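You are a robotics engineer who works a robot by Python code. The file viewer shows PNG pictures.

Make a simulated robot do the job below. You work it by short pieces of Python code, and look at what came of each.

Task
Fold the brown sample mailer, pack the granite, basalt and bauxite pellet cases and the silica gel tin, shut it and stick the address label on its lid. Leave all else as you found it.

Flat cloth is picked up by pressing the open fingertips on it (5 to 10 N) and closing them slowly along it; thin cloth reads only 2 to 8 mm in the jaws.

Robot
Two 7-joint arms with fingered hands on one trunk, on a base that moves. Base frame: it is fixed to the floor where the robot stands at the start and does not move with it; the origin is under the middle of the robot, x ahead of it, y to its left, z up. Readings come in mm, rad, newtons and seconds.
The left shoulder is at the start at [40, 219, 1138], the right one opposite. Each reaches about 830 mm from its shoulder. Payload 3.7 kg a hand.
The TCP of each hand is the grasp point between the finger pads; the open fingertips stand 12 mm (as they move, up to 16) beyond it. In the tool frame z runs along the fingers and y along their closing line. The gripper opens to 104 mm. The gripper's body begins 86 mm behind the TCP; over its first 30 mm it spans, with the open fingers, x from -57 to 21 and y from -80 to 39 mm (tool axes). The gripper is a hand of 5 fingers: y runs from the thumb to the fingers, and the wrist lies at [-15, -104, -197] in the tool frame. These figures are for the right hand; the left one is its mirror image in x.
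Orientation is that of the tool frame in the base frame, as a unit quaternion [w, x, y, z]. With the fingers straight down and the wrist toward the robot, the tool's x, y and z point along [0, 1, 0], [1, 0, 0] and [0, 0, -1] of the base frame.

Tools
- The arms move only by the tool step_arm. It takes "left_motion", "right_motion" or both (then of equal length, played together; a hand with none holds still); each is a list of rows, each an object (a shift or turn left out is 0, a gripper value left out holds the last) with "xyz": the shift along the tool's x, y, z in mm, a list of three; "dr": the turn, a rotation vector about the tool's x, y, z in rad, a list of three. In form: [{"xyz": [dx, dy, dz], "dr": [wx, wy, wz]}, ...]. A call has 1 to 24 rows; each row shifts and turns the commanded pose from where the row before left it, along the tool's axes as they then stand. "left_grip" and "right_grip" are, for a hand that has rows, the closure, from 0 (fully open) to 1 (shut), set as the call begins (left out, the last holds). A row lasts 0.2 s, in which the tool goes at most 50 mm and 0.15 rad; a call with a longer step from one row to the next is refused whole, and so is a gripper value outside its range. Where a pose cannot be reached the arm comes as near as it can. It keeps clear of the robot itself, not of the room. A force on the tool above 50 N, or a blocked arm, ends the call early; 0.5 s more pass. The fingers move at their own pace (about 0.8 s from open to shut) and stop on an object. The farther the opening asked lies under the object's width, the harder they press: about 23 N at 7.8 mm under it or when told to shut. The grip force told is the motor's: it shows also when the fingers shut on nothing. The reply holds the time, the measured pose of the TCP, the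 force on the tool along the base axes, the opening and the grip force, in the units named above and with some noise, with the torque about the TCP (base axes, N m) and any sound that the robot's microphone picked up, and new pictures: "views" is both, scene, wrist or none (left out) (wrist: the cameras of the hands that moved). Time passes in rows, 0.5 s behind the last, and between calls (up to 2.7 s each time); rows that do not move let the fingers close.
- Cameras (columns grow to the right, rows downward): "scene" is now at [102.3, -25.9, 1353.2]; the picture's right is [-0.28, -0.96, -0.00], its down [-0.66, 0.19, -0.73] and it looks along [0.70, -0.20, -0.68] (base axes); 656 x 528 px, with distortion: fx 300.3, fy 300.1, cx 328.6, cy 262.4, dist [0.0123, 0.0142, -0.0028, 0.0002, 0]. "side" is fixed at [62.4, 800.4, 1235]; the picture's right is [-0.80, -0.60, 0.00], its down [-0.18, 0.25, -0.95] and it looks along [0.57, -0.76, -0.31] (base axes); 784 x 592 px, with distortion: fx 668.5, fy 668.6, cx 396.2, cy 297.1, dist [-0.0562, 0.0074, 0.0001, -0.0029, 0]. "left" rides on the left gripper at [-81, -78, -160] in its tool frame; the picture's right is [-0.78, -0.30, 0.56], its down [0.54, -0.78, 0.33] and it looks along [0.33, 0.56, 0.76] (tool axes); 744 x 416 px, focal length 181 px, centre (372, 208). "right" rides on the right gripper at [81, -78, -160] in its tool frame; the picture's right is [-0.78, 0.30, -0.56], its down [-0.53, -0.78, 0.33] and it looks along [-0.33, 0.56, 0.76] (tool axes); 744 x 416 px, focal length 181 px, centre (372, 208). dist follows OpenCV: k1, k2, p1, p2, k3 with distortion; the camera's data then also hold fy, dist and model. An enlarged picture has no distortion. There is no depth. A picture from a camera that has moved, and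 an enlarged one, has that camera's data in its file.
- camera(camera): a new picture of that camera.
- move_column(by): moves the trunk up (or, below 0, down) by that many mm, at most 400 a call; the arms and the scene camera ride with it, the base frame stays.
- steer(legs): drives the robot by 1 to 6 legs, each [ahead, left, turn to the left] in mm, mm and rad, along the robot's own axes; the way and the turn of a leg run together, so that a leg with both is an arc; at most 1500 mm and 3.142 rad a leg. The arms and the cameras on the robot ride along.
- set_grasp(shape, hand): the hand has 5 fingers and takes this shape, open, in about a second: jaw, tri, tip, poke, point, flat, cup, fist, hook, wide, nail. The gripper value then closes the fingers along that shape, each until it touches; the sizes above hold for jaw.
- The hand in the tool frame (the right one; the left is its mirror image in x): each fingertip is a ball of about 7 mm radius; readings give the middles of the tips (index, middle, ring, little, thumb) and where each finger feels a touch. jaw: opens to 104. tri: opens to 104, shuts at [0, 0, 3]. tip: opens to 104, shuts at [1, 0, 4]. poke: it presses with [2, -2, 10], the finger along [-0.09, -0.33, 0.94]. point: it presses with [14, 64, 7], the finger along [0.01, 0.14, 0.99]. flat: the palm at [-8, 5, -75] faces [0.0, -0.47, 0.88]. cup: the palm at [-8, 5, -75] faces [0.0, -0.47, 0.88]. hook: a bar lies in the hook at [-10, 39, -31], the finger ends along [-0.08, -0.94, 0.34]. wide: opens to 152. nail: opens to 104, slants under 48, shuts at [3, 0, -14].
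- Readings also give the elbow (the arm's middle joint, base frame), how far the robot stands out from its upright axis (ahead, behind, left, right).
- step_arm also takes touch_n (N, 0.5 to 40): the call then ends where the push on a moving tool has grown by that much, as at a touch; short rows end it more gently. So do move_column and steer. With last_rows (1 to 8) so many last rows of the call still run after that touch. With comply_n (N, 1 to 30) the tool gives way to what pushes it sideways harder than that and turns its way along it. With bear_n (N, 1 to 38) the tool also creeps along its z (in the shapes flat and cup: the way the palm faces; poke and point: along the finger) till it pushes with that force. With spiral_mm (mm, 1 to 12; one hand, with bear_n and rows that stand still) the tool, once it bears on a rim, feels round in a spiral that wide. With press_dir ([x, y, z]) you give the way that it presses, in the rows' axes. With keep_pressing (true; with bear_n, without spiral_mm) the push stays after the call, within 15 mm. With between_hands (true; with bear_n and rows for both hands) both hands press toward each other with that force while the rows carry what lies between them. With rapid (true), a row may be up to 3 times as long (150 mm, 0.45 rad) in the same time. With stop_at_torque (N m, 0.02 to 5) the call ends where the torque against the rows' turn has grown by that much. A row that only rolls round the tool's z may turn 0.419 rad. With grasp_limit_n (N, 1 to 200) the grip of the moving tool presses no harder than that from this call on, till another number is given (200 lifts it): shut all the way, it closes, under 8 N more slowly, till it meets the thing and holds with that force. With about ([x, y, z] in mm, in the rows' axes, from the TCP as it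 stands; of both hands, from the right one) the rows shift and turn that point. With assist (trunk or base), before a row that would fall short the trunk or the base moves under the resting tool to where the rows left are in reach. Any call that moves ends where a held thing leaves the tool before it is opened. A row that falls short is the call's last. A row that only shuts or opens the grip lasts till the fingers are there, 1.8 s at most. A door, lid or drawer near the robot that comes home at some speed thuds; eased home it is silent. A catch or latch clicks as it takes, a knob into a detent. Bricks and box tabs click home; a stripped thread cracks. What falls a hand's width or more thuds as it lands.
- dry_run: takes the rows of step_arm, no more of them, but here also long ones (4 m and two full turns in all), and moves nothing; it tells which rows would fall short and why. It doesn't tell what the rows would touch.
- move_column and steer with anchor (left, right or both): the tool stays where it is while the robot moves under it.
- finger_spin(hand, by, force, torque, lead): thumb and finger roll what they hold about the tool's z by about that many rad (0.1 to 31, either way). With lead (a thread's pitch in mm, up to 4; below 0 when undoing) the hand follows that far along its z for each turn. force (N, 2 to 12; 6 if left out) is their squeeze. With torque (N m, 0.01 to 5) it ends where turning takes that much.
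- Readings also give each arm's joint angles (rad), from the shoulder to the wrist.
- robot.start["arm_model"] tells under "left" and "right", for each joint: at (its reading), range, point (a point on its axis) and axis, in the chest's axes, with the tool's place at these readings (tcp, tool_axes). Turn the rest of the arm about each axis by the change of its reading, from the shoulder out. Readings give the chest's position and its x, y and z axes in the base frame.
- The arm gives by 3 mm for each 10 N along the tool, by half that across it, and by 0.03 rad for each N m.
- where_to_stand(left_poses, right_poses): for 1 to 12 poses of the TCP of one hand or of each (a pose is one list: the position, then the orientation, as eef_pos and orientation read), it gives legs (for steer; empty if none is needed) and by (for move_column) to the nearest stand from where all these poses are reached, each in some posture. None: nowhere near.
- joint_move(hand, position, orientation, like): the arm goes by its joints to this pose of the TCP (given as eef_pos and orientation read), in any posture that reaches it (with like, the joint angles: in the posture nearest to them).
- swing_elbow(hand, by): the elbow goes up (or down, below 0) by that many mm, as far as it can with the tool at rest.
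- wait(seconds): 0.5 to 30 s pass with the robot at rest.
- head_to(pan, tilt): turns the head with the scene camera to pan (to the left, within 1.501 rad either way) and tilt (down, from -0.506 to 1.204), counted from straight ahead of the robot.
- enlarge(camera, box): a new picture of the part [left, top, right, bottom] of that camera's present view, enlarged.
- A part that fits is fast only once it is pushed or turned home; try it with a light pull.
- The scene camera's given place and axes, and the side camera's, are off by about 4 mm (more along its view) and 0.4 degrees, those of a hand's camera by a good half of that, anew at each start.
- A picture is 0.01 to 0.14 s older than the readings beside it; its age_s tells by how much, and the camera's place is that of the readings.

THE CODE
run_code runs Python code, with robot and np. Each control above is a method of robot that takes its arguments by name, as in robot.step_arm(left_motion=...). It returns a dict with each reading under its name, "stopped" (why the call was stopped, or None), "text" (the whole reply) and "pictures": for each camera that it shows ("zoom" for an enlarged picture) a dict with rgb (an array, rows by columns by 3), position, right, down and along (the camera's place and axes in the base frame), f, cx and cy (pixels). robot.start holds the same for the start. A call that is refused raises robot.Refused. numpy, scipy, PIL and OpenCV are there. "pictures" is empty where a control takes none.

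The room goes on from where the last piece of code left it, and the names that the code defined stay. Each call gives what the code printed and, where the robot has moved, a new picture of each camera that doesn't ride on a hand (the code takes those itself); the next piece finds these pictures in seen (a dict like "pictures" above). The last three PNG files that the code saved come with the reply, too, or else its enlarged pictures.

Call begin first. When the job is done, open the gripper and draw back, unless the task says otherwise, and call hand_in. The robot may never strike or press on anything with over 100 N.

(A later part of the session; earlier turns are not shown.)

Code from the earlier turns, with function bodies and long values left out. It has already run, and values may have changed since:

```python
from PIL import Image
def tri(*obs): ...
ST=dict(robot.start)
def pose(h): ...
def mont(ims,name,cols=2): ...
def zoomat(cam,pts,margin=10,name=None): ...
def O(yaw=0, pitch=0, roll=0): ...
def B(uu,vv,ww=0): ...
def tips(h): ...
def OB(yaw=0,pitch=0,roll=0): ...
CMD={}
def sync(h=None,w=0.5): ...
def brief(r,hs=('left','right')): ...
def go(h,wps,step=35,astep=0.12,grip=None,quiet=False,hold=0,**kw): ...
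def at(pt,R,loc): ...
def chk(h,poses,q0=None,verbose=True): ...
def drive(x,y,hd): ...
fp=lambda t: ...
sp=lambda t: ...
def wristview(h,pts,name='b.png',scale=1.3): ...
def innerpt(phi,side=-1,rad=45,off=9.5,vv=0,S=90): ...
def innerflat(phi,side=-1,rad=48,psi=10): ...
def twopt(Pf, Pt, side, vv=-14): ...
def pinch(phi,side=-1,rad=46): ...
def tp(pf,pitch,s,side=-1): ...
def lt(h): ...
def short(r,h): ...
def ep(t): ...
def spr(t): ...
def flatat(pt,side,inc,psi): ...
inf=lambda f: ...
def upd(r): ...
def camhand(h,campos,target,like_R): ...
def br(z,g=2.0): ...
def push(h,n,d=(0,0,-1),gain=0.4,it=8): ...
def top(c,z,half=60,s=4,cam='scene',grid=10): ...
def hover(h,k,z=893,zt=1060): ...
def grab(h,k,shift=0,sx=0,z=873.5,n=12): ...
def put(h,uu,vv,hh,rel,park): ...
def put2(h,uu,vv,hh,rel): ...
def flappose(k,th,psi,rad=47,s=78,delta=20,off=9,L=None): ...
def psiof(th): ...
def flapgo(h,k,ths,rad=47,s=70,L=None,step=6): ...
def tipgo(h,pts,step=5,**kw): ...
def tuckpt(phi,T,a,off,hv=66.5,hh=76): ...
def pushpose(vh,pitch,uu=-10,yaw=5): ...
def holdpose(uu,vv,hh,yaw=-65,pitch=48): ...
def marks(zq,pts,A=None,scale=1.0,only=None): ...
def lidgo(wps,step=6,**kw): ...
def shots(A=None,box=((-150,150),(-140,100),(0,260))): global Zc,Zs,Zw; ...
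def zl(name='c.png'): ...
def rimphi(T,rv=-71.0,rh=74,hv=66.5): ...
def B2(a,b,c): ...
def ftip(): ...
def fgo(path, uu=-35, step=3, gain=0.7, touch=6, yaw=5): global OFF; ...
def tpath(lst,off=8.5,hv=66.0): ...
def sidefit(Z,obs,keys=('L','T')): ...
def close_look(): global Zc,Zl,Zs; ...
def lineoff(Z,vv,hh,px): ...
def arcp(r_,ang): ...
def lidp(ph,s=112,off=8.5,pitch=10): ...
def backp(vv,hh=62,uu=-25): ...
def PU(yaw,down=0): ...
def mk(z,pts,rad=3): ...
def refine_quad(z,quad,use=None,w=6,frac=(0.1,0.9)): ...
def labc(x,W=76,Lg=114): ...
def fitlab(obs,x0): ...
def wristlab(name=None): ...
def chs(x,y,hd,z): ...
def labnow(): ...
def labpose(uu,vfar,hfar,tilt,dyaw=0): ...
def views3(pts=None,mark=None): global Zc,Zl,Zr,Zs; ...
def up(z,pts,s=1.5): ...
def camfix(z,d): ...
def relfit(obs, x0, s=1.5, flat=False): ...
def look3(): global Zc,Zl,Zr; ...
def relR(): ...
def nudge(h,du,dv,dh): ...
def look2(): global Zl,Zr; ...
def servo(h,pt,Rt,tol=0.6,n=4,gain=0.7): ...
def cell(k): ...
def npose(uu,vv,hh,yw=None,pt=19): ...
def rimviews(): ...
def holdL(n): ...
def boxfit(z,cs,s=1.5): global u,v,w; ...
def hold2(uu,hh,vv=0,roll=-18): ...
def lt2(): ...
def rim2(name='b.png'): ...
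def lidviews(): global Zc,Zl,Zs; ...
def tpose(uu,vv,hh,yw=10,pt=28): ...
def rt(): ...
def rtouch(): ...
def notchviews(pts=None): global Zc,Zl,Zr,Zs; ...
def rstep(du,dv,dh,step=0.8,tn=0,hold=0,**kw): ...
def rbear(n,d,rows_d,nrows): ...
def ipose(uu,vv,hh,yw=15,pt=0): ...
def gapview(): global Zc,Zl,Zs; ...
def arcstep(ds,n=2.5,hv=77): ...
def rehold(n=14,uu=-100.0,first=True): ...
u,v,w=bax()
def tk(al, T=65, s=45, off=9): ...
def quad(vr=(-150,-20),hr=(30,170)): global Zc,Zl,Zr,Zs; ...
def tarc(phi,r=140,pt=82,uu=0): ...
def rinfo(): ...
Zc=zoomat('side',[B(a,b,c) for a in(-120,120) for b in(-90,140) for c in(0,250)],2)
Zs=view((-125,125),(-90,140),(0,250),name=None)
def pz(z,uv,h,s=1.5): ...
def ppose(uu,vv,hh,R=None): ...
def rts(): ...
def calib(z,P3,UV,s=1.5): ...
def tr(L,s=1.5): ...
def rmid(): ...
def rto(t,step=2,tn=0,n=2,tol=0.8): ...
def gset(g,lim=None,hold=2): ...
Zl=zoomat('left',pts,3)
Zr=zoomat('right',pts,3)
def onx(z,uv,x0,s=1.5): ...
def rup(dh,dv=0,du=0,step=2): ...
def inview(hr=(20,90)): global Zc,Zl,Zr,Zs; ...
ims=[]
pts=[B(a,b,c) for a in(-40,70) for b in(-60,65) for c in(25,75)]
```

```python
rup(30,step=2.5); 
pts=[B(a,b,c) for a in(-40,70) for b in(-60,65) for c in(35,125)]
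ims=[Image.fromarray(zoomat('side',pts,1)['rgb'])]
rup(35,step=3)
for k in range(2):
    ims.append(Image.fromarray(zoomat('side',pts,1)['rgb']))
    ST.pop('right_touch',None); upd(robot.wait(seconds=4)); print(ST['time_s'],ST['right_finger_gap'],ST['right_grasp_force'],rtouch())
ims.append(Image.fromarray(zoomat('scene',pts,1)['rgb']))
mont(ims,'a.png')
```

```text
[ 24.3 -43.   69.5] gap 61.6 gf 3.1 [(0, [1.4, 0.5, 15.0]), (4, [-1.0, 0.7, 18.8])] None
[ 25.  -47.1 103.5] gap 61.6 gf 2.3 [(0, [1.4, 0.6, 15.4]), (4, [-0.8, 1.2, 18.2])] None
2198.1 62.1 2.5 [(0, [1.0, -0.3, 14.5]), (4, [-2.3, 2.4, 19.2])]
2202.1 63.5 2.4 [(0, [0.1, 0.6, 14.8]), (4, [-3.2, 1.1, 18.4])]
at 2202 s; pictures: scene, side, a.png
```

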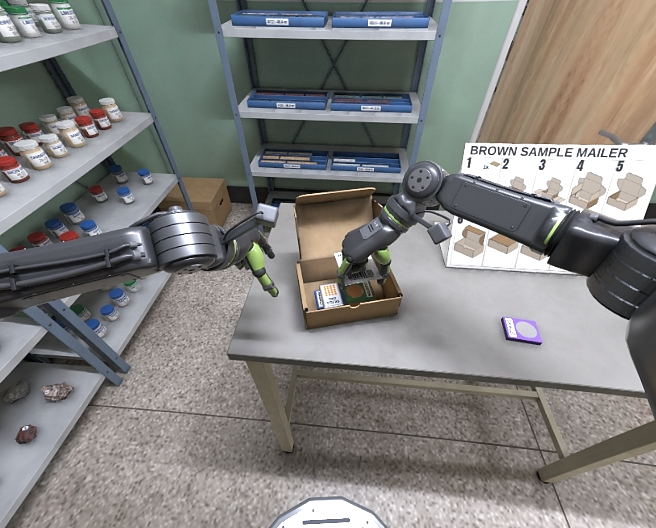

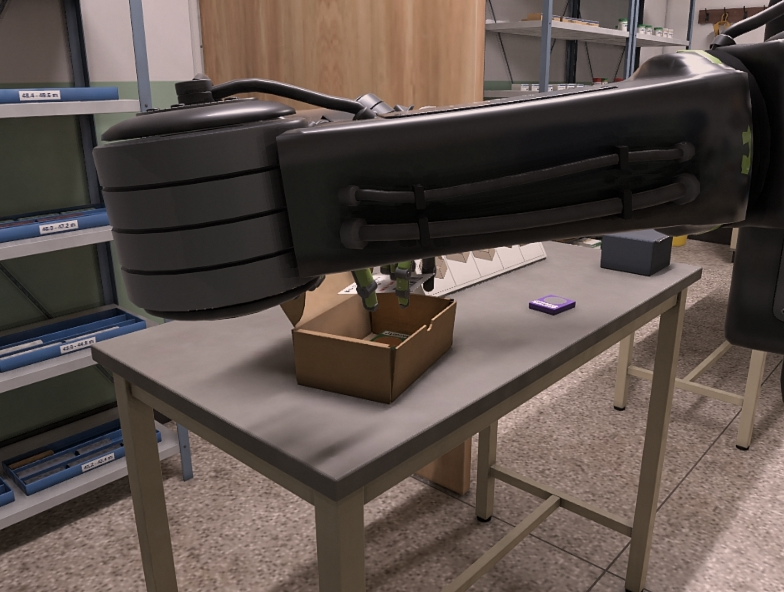

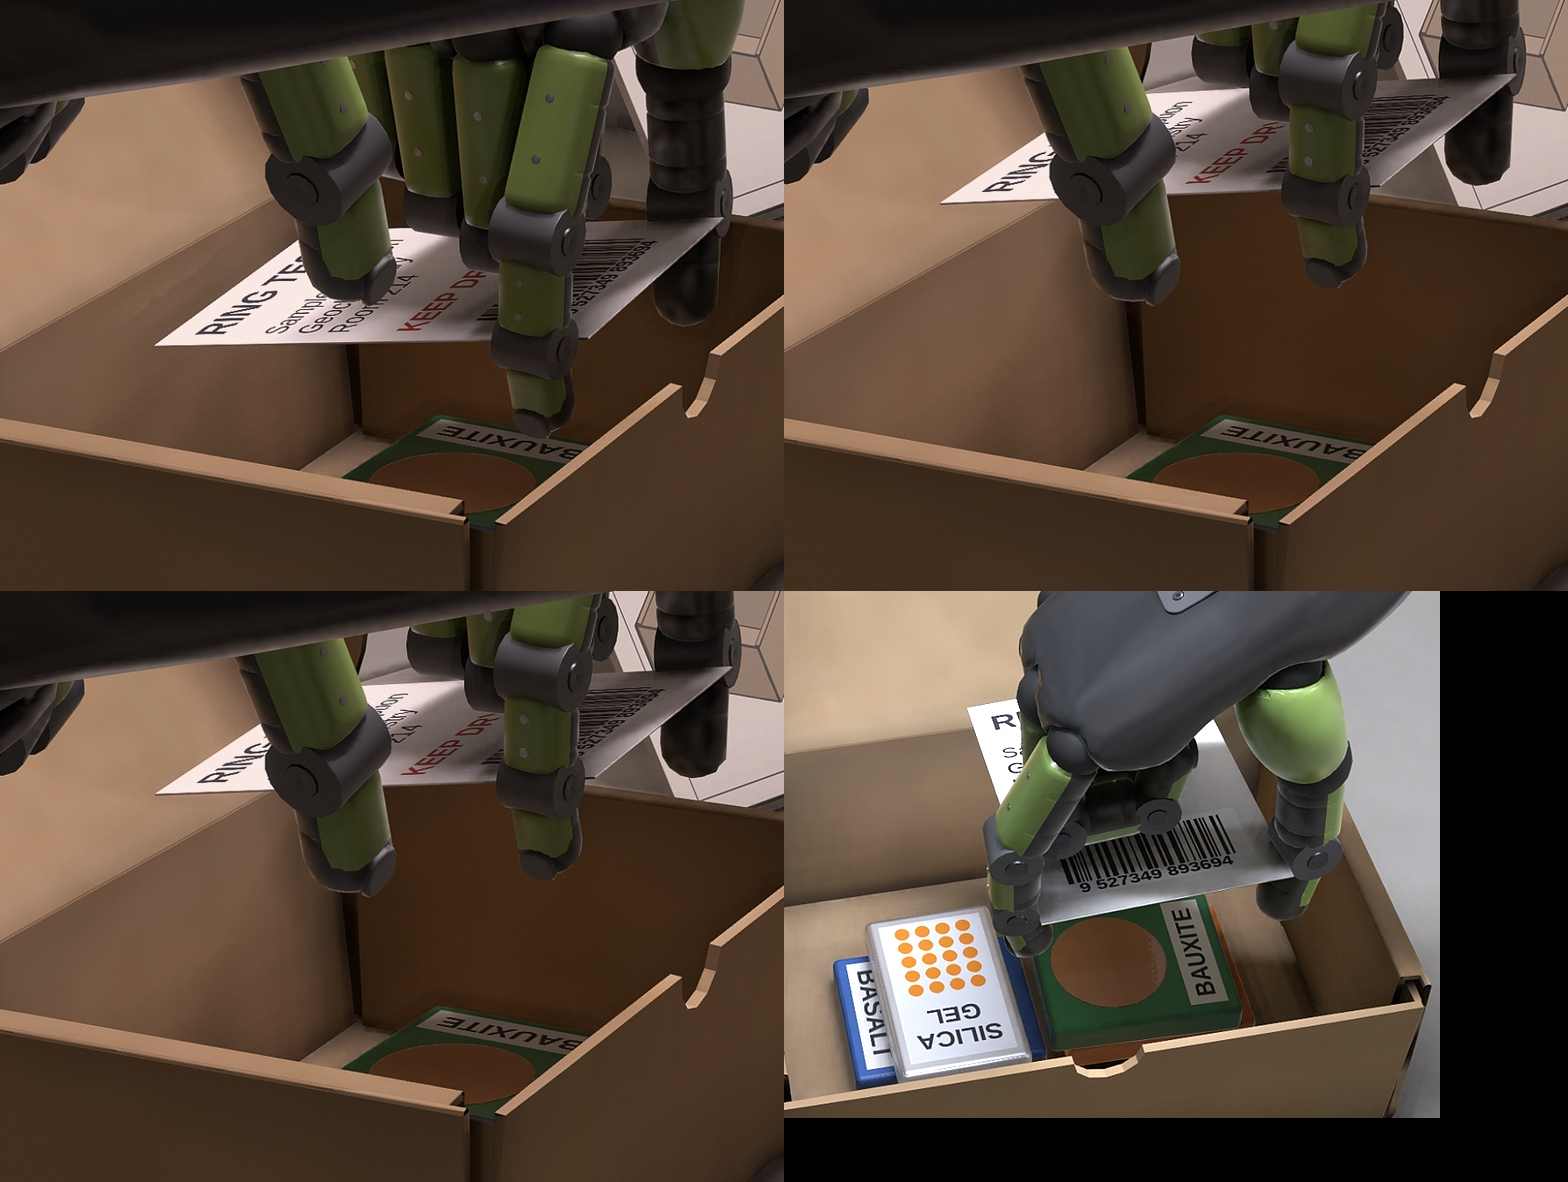

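```python
def hinfo():
    print('gap',ST['right_finger_gap'],'gf',ST['right_grasp_force'],ST.get('right_touch'))
p,R=CMD['right']
go('right',[(p+[0,0,45],R),(np.array([520,20,1040.]),O(97,0,0)),(np.array([500,5,1040.]),O(93.5,0,-3))],step=8,astep=0.03); hinfo()
go('left',[(np.array([500,330,1070.]),OB(0,0,-15)),(np.array([470,330,1100.]),O(0,0,-5))],step=20,astep=0.06)
print(ST['stands out'],ST['left_elbow'])
r=upd(robot.steer(legs=[[-50.,-40.,float(np.radians(-7.4))]])); brief(r); print(ST['robot x, y, heading']); hinfo(); sync()
print(pose('right')[0])
```

```text
R p=[ 499.     4.3 1037.9] F=[-0.1  0.5 -0.1] gap=62.8 gf=3.0 |  right_touch: [[0.7, 38.0, -11.3], -, -, -, [0.7, -38.3, -14.7]]
     err [-1.  -0.7 -2.1] 0.2
gap 62.8 gf 3.0 [[0.7, 38.0, -11.3], None, None, None, [0.7, -38.3, -14.7]]
L p=[ 467.3  329.4 1101. ] F=[ 0.2  0.4 -0.8] gap=83.4 gf=0.1 |  right_touch: [[1.3, 38.2, -10.7], -, -, -, [-0.9, -38.1, -15.8]]
     err [-2.7 -0.6  1. ] 0.5
[508.0, 299.0, 525.0, 544.0] [277.3, 638.4, 1250.6]
L p=[ 431.4  233.7 1102.7] F=[-0.3 -0.4  0.1] gap=83.4 gf=0.0 | R p=[ 419.6  -92.6 1040. ] F=[-0.2  0.4 -0.2] gap=61.6 gf=2.3 |  right_touch: [[0.3, 38.3, -11.5], -, -, -, [-0.8, -37.0, -16.3]]
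[-5.3, 130.7, -0.093]
gap 61.6 gf 2.3 [[0.3, 38.3, -11.5], None, None, None, [-0.8, -37.0, -16.3]]
[ 419.9  -90.5 1038.5]
at 2211 s; pictures: scene, side
```

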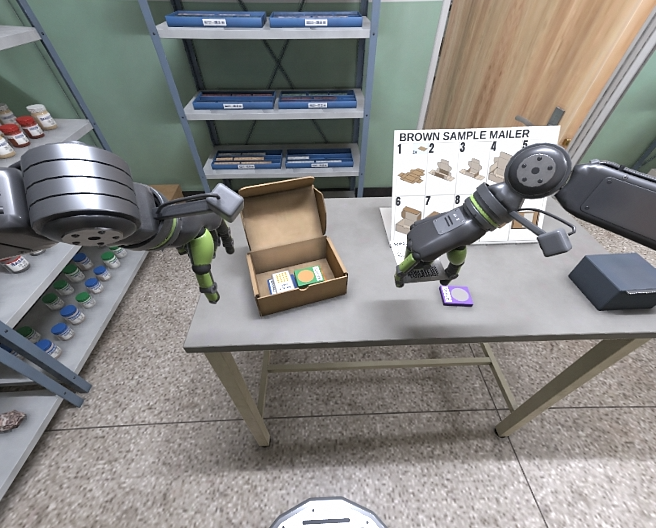

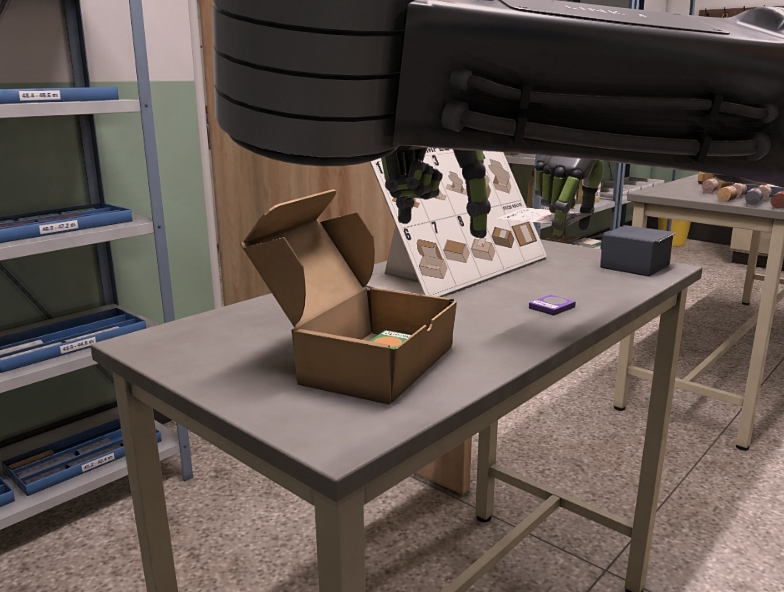

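```python
p,R=CMD['right']; go('right',(p+[25,0,0],R),step=8,quiet=True)
drive(-12,-300,-5.33); hinfo(); print(pose('right')[0])
Zs=zoomat('scene',[(x,y,z) for x in(370,600) for y in(-680,-480) for z in(860,1080)],2); up(Zs,[]).save('a.png')
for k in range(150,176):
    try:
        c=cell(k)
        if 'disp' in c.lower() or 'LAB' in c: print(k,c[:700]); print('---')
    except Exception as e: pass
```

```text
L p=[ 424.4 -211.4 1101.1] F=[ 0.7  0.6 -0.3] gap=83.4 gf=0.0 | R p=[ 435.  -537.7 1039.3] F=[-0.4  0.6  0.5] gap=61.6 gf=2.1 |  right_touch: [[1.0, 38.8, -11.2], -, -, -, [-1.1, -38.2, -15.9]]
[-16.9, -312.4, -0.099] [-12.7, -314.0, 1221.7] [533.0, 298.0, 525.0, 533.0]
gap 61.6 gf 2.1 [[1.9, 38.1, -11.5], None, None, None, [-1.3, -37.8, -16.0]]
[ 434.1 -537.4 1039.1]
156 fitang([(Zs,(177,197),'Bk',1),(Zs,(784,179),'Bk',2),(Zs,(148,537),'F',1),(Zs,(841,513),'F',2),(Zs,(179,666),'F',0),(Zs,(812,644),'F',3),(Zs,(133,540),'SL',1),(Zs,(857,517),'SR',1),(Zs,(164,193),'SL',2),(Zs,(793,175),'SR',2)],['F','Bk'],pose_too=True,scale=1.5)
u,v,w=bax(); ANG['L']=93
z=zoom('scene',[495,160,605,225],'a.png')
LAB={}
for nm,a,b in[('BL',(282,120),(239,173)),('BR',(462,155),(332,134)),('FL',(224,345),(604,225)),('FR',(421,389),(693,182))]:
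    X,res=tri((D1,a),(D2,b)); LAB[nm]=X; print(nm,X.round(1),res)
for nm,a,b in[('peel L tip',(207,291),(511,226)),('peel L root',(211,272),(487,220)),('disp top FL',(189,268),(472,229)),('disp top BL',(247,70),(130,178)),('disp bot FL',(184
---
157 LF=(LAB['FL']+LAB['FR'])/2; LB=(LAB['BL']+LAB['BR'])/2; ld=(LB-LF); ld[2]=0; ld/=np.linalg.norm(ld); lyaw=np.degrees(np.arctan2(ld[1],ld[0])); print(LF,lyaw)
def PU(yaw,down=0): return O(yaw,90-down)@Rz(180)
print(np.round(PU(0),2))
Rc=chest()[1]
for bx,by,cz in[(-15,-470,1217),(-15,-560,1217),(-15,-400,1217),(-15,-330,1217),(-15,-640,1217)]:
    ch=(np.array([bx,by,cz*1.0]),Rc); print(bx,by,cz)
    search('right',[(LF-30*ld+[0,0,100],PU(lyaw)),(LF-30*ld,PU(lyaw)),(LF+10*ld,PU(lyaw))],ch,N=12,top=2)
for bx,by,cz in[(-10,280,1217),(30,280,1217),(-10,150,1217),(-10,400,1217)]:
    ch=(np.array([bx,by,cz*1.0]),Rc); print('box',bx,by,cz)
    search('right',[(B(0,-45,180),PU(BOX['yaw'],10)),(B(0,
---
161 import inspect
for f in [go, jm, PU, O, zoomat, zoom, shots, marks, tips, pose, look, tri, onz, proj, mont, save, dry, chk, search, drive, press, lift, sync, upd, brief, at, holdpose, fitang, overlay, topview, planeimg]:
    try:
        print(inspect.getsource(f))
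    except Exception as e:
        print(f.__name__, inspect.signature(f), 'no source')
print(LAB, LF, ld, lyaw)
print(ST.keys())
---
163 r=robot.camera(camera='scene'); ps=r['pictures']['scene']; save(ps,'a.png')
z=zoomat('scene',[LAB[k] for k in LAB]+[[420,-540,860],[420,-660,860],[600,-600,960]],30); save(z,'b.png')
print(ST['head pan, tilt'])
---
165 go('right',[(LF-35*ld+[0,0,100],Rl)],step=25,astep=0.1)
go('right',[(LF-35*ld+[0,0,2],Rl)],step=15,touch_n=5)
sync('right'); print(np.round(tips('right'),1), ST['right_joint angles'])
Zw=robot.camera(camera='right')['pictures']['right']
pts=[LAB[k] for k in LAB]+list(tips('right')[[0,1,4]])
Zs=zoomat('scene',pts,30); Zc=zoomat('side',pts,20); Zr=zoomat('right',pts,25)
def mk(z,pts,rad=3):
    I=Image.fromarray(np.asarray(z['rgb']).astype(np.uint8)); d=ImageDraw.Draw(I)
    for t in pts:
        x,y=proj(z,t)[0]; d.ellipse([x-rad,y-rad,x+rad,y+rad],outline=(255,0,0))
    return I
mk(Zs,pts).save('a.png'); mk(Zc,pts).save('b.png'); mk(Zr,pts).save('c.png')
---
at 2216 s; pictures: scene, side, a.png
```

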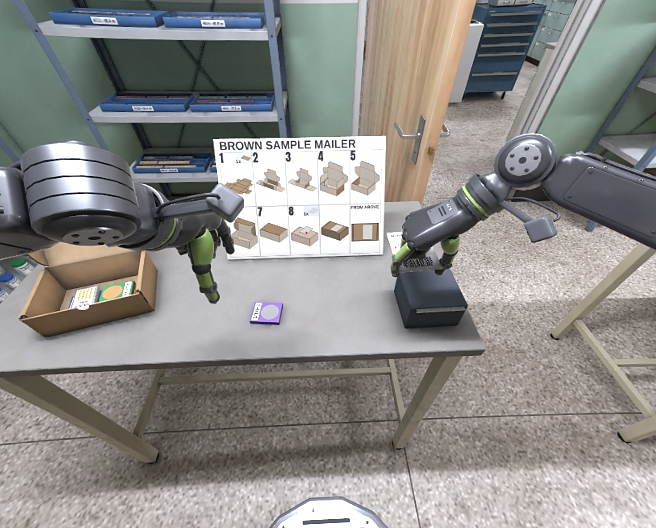

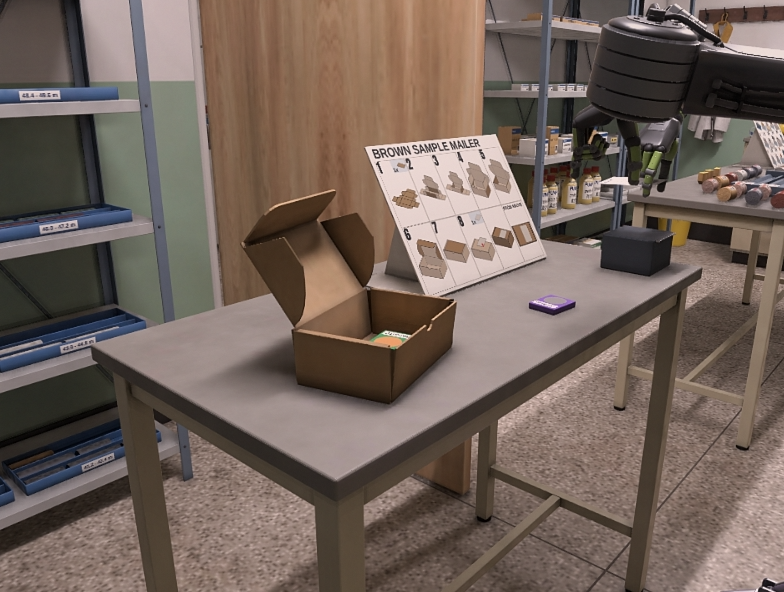

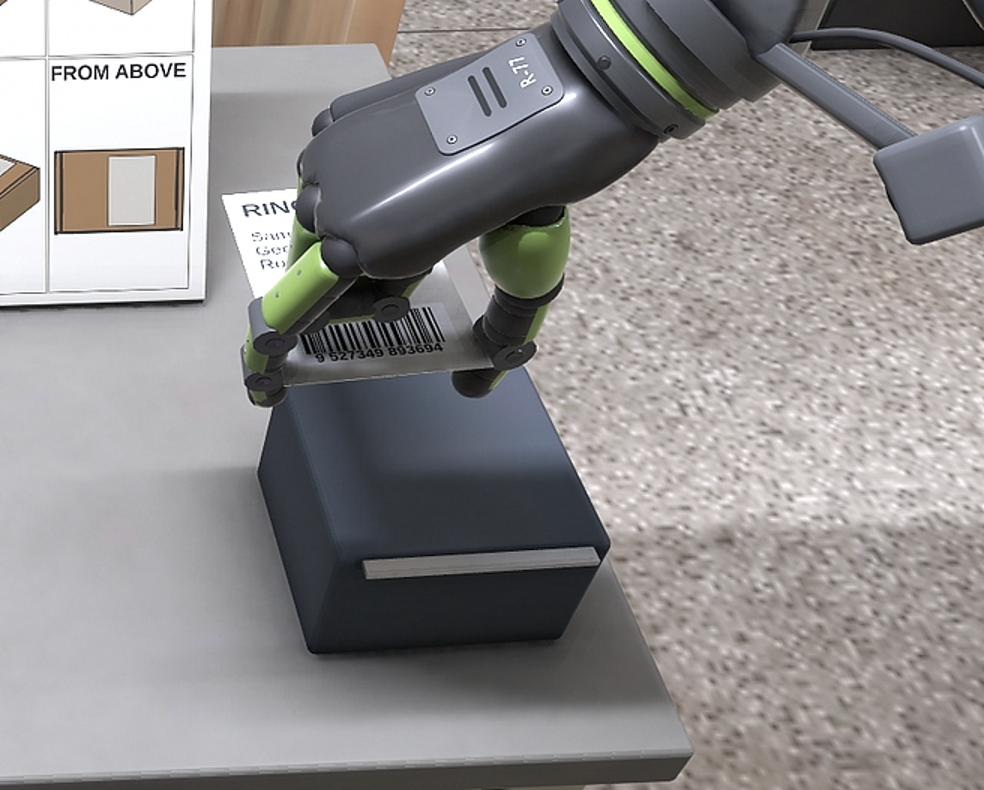

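```python
RD=O(86.3,0,-3)
def cpose(x,y,z,R=None,loc=(0.3,0,-13.5)): return at(np.array([x,y,z],float),RD if R is None else R,loc)
print(ST['right_joint angles']); chk('right',[cpose(395,-600,980),cpose(395,-600,937)])
go('right',[cpose(400,-600,1040),cpose(395,-600,978)],step=7,astep=0.03); hinfo(); sync('right')
def dview():
    global Zs,Zc,Zr
    pts=[(x,y,z) for x in(370,510) for y in(-660,-540) for z in(925,990)]
    Zs,Zc,Zr=[zoomat(c,pts,2) for c in('scene','side','right')]
    up(Zs,[]).save('a.png'); up(Zc,[]).save('b.png'); up(Zr,[]).save('c.png')
dview()
```

```text
[1.508, 0.93, -1.431, 1.66, 2.021, -1.216, -0.956]
[ 396. -600.  967.] e=0.000 [ 1.34  1.12 -1.46  1.71  2.03 -1.14 -1.19] elbow [ 127. -824. 1190.]
[ 396. -600.  924.] e=0.000 [ 1.27  1.1  -1.49  1.67  2.01 -1.07 -1.25] elbow [ 130. -820. 1176.]
R p=[ 398.3 -599.9  964.2] F=[-0.6  0.1 -0.2] gap=61.6 gf=2.9 |  right_touch: [[1.3, 38.9, -11.0], -, -, -, [-1.3, -37.5, -15.4]]
     err [ 2.3  0.2 -0.3] 0.4
gap 61.6 gf 2.9 [[1.3, 38.9, -11.0], None, None, None, [-1.3, -37.5, -15.4]]
at 2221 s; pictures: scene, side, a.png, b.png, c.png
```

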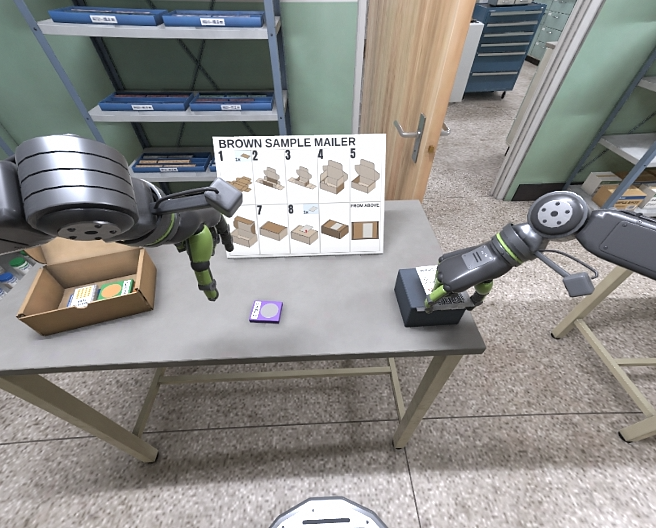

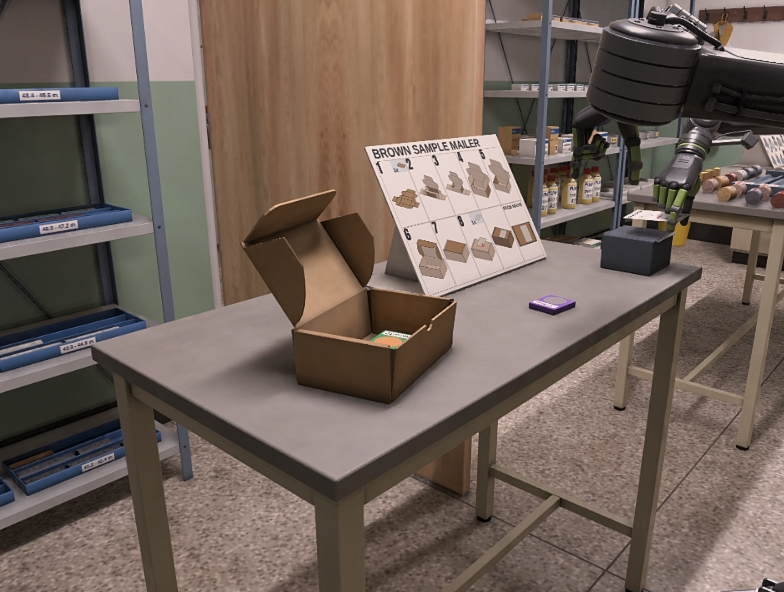

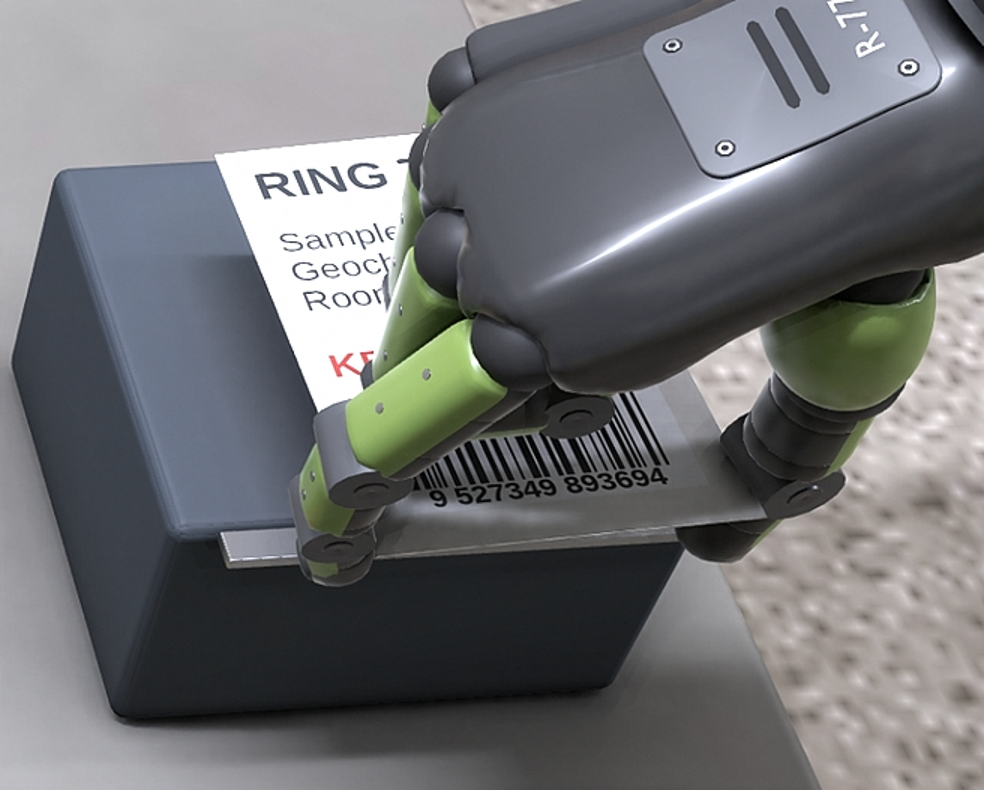

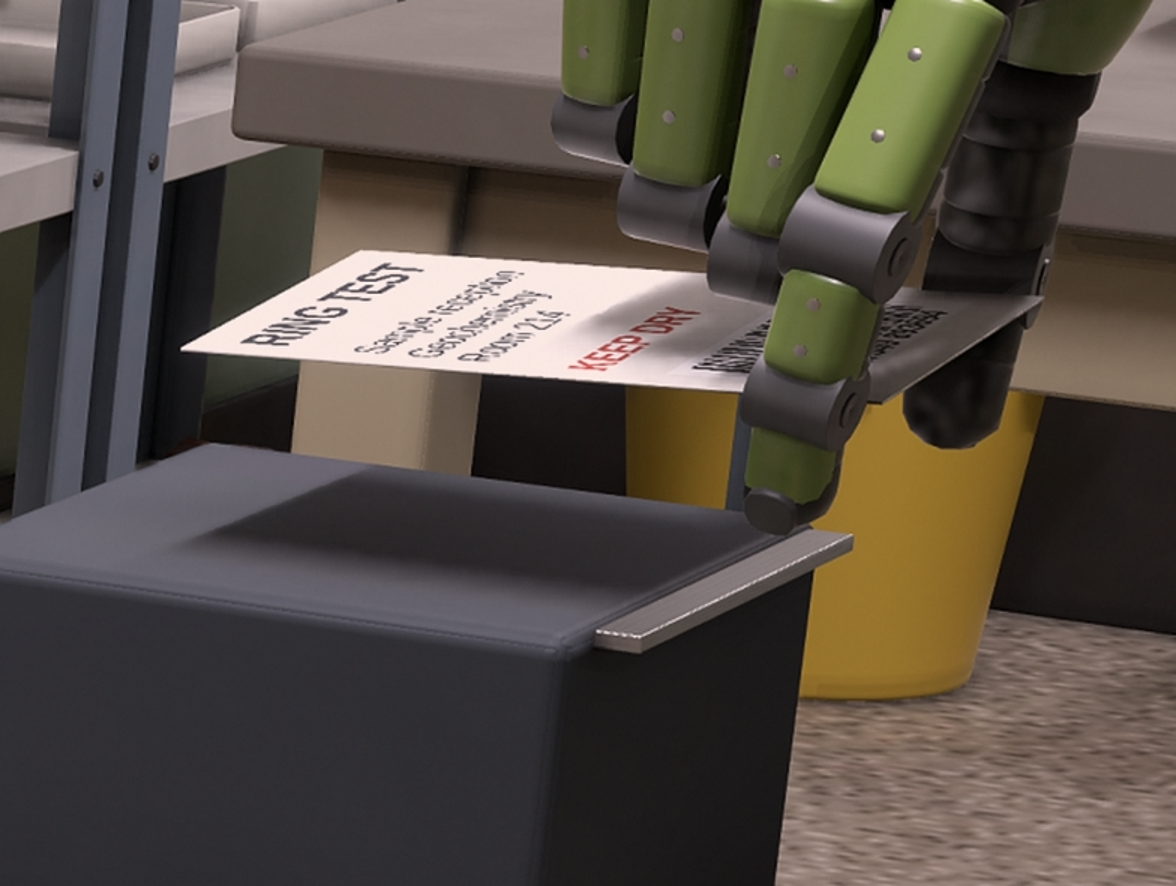

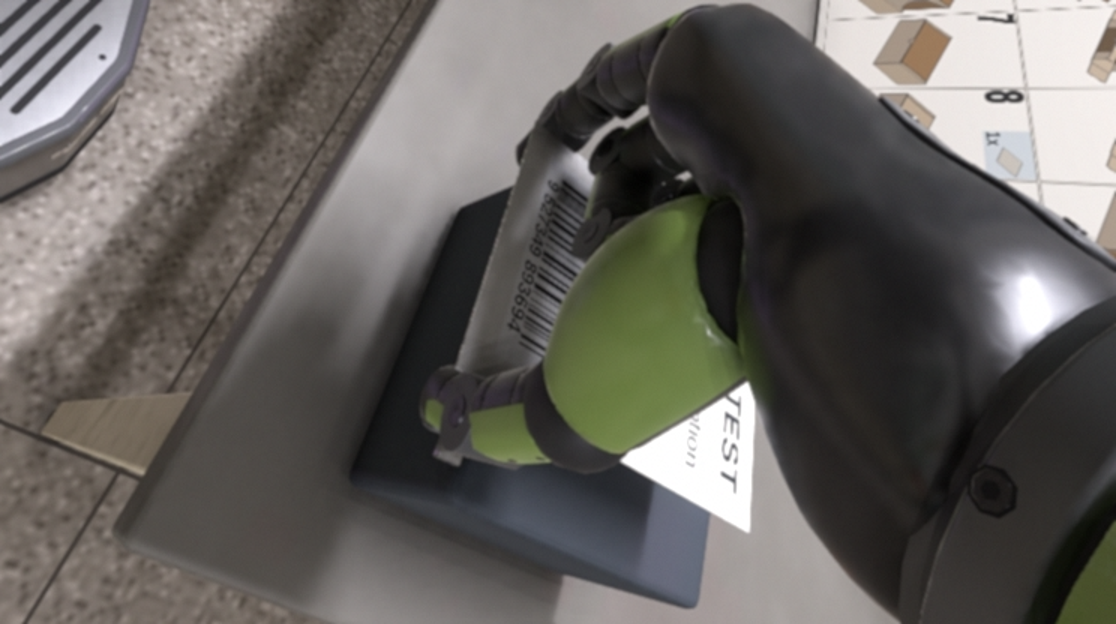

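```python
def tr2(L,s=1.5):
    X,res=tri(*[(z,(np.array(uv)+.5)/s-.5) for z,uv in L]); return np.round(X,1),res
for nm,L in [('far-left',[(Zs,(216,154)),(Zc,(182,350))]),('near-left',[(Zs,(376,557)),(Zc,(880,403))]),('near-right',[(Zs,(775,519)),(Zc,(1044,297))]),('far-right',[(Zr,(750,531)),(Zc,(361,250))]),
  ('bar L tip',[(Zs,(226,560)),(Zc,(640,637))]),('disp FL',[(Zs,(176,532)),(Zc,(560,645))]),('idx tip',[(Zs,(337,560)),(Zc,(788,497))]),('th tip',[(Zs,(715,528)),(Zc,(952,402))])]:
    print(nm,tr2(L))
print(np.round(tips('right')[[0,4]],1))
```

```text
far-left (array([ 498.2, -565.7,  971.3]), [0.4, 0.4])
near-left (array([ 385.1, -557.4,  977. ]), [0.3, 0.3])
near-right (array([ 380.1, -634.8,  982.6]), [0.5, 0.5])
far-right (array([ 493.5, -644. ,  976.2]), [0.8, 0.8])
bar L tip (array([ 414.1, -545.8,  937.6]), [0.0, 0.0])
disp FL (array([ 424. , -538.4,  936. ]), [0.3, 0.3])
idx tip (array([ 396.9, -558. ,  960.1]), [0.6, 0.6])
th tip (array([ 392. , -634.8,  963.6]), [0.5, 0.5])
[[ 400.6 -561.5  960.1]
 [ 395.7 -639.7  961.8]]
at 2221 s; pictures: none, as the robot has not moved
```

```python
RD=O(86.6,4,-5)
go('right',[cpose(394,-599,960)],step=3,astep=0.015,quiet=True); sync('right')
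def cpt(loc=(0.3,0,-13.5)):
    p,R=pose('right'); return p+R@np.array(loc)
def cto(t,step=1.5,n=2,tol=0.8,loc=(0.3,0,-13.5)):
    for k in range(n):
        e=np.array(t)-cpt(loc)
        if k and np.abs(e).max()<tol: break
        p,R=CMD['right']; r=go('right',(p+e*(0.7 if k else 1),R),step=step,quiet=True,hold=1)
        upd(robot.wait(seconds=0.5)); print(np.round(cpt(loc),1),ST['right_mean force'],ST['right_finger_gap'],ST['right_grasp_force'])
        if r['stopped']: break
cto([395,-599.5,940.5],step=2)
def dview(zr=(915,965)):
    global Zs,Zc,Zr
    pts=[(x,y,z) for x in(370,510) for y in(-660,-540) for z in zr]
    Zs,Zc,Zr=[zoomat(c,pts,2) for c in('scene','side','right')]
    up(Zs,[]).save('a.png'); up(Zc,[]).save('b.png')
dview()
```

```text
[ 394.  -599.4  941.1] [-0.07, -0.08, 0.05] 61.6 3.2
[ 395.6 -600.1  939.7] [0.22, -0.12, 0.07] 61.6 2.4
at 2227 s; pictures: scene, side, a.png, b.png
```

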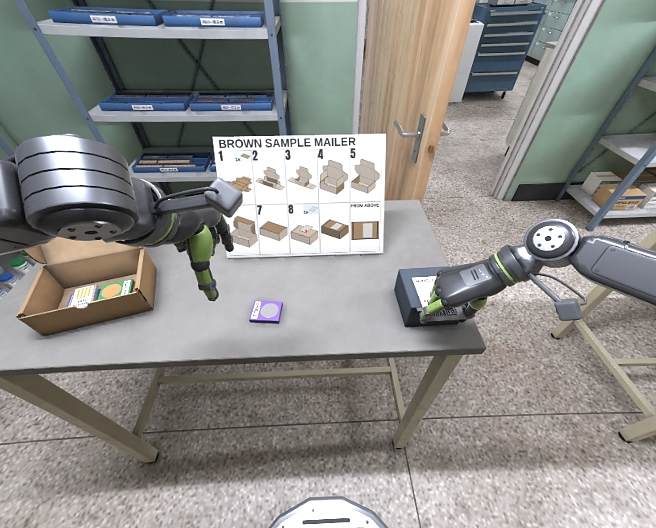

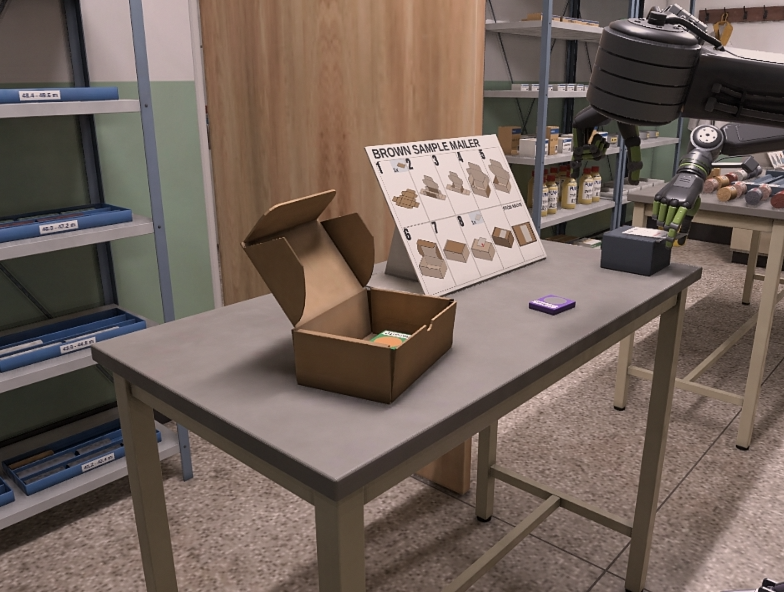

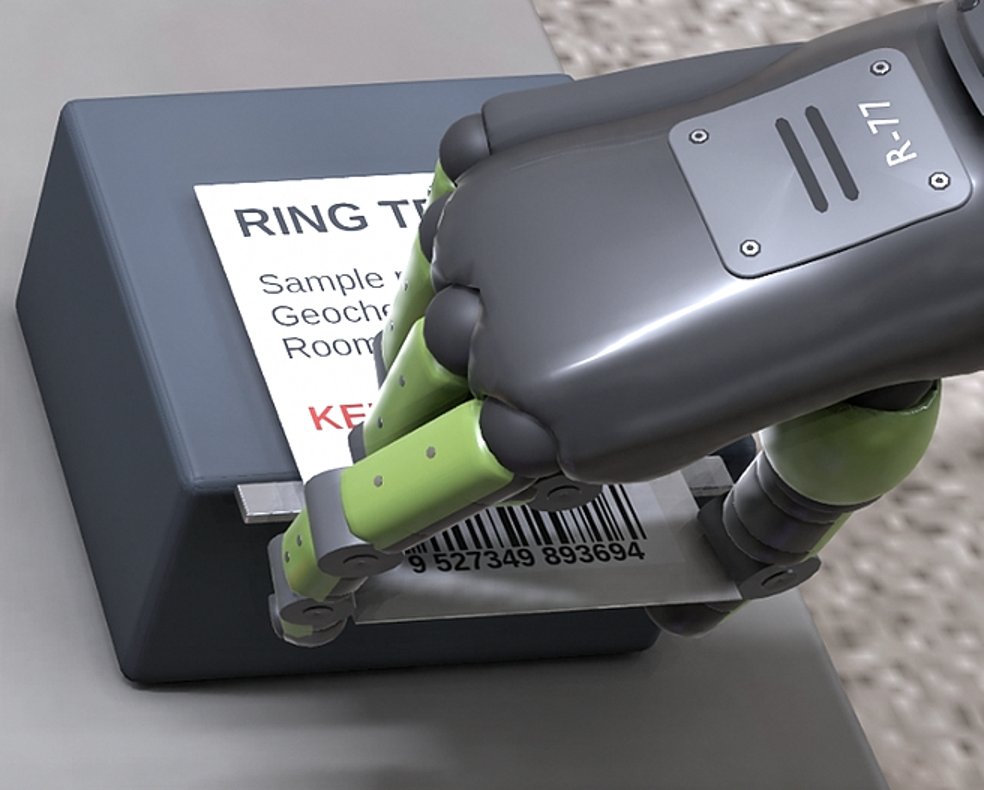

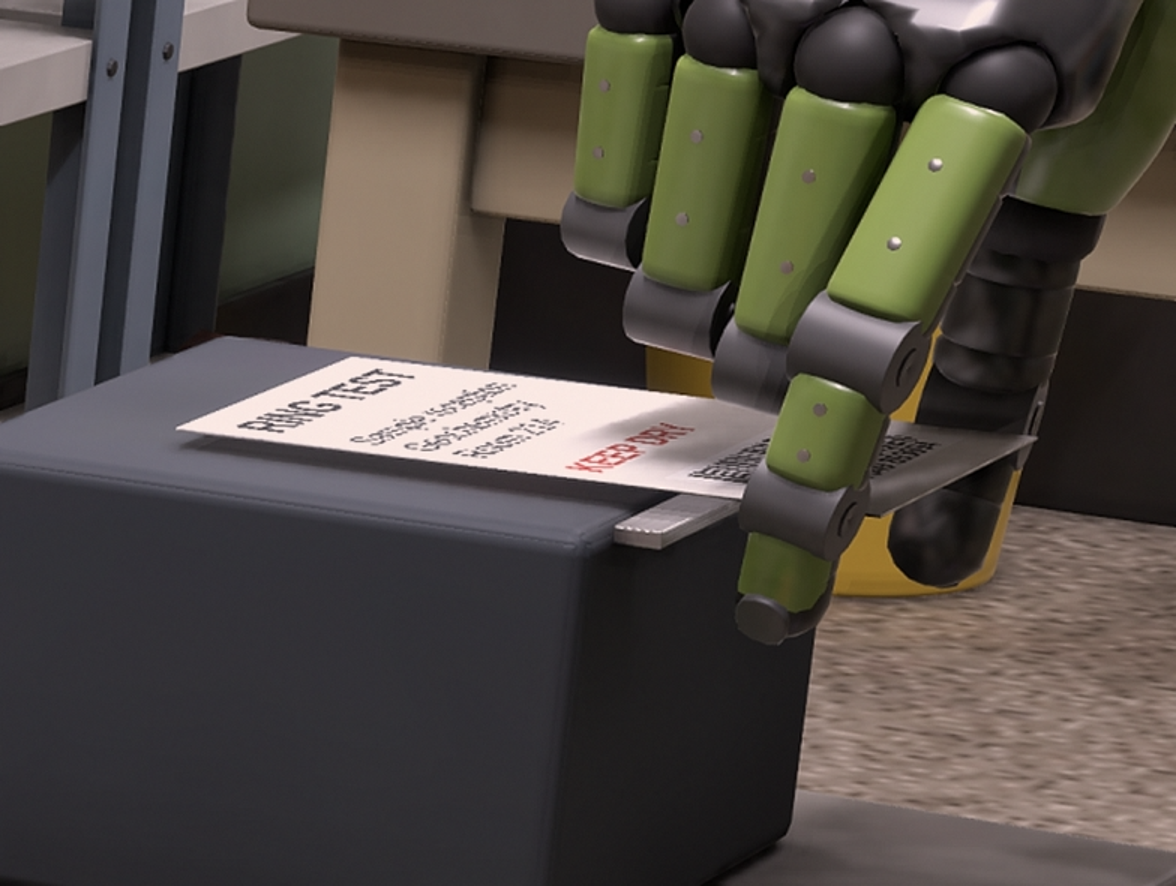

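```python
p,R=CMD['right']; go('right',(p+[0,0,-2.5],R),step=0.7,quiet=True,hold=1); print(np.round(cpt(),1))
gset(0.32,2.5); gset(0.27,2.5)
dview()
```

```text
[ 397.1 -598.5  936.7]
grip 0.32 gap 68.4 gf 0.0 [ 636.7 -326.1   62.6  719.  -347.1   56.3] None None
grip 0.27 gap 73.4 gf 0.1 [ 633.9 -325.4   62.2  721.1 -349.1   56.4] None None
at 2231 s; pictures: scene, side, a.png, b.png
```

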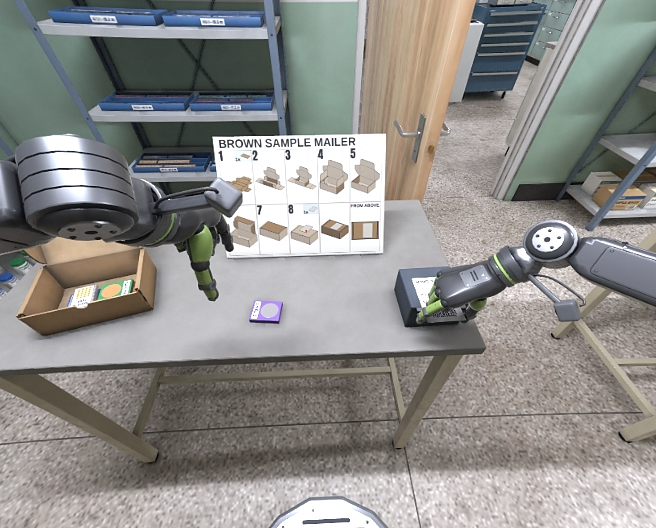

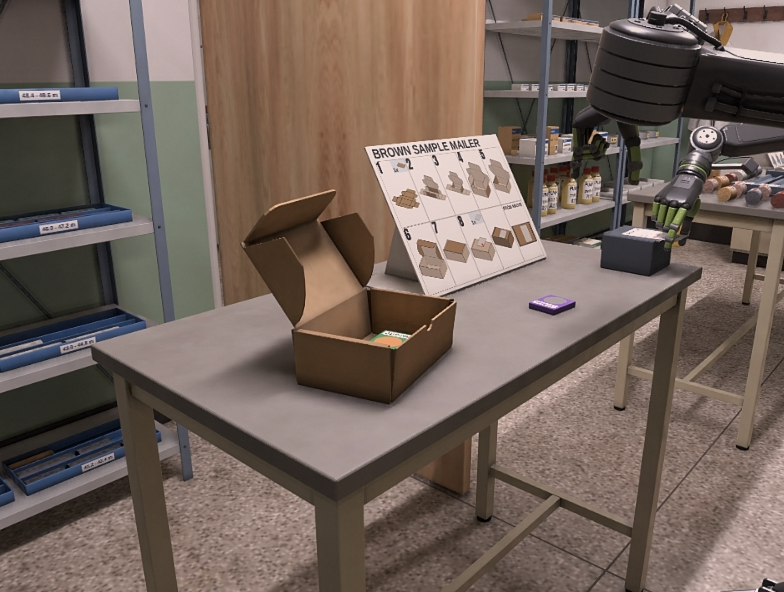

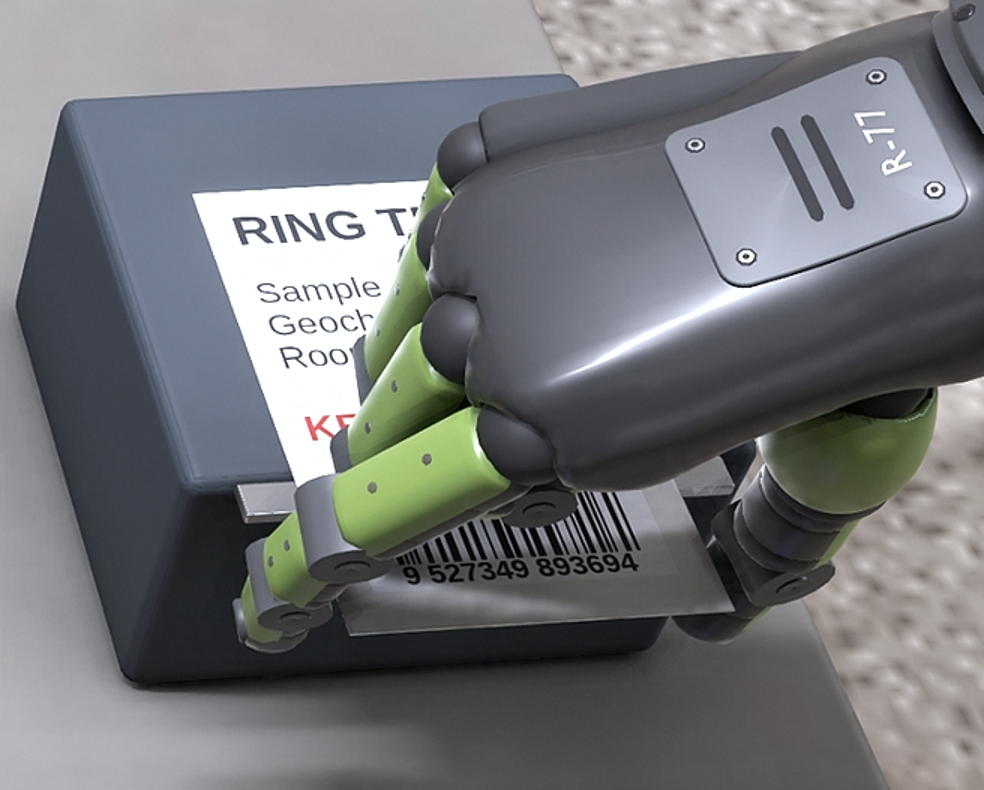

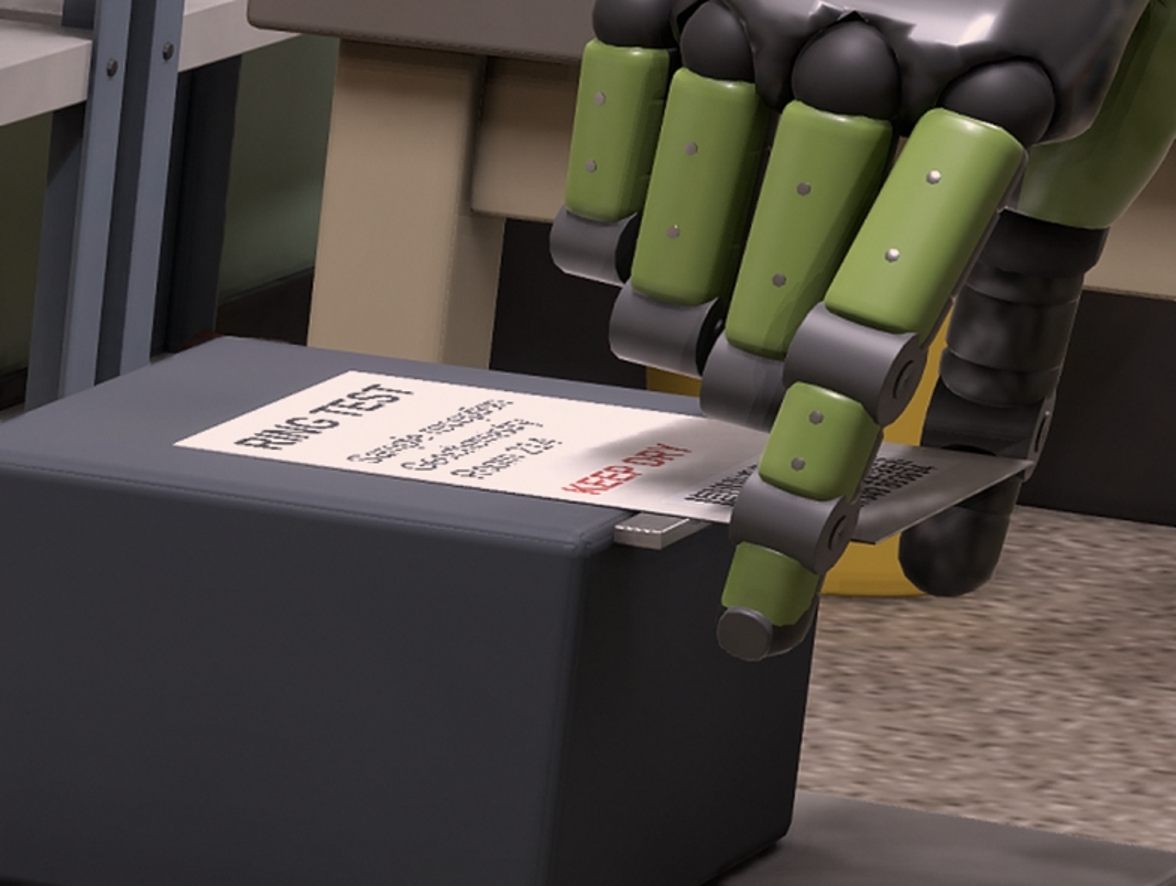

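```python
p,R=CMD['right']; dx=np.array([np.cos(np.radians(-3.7)),np.sin(np.radians(-3.7)),0])
go('right',(p-8*dx+[0,0,1],R),step=1,quiet=True)
dview(); Za=Zc
up(Za,[]).save('c.png')
```

```text
at 2233 s; pictures: scene, side, a.png, b.png, c.png
```

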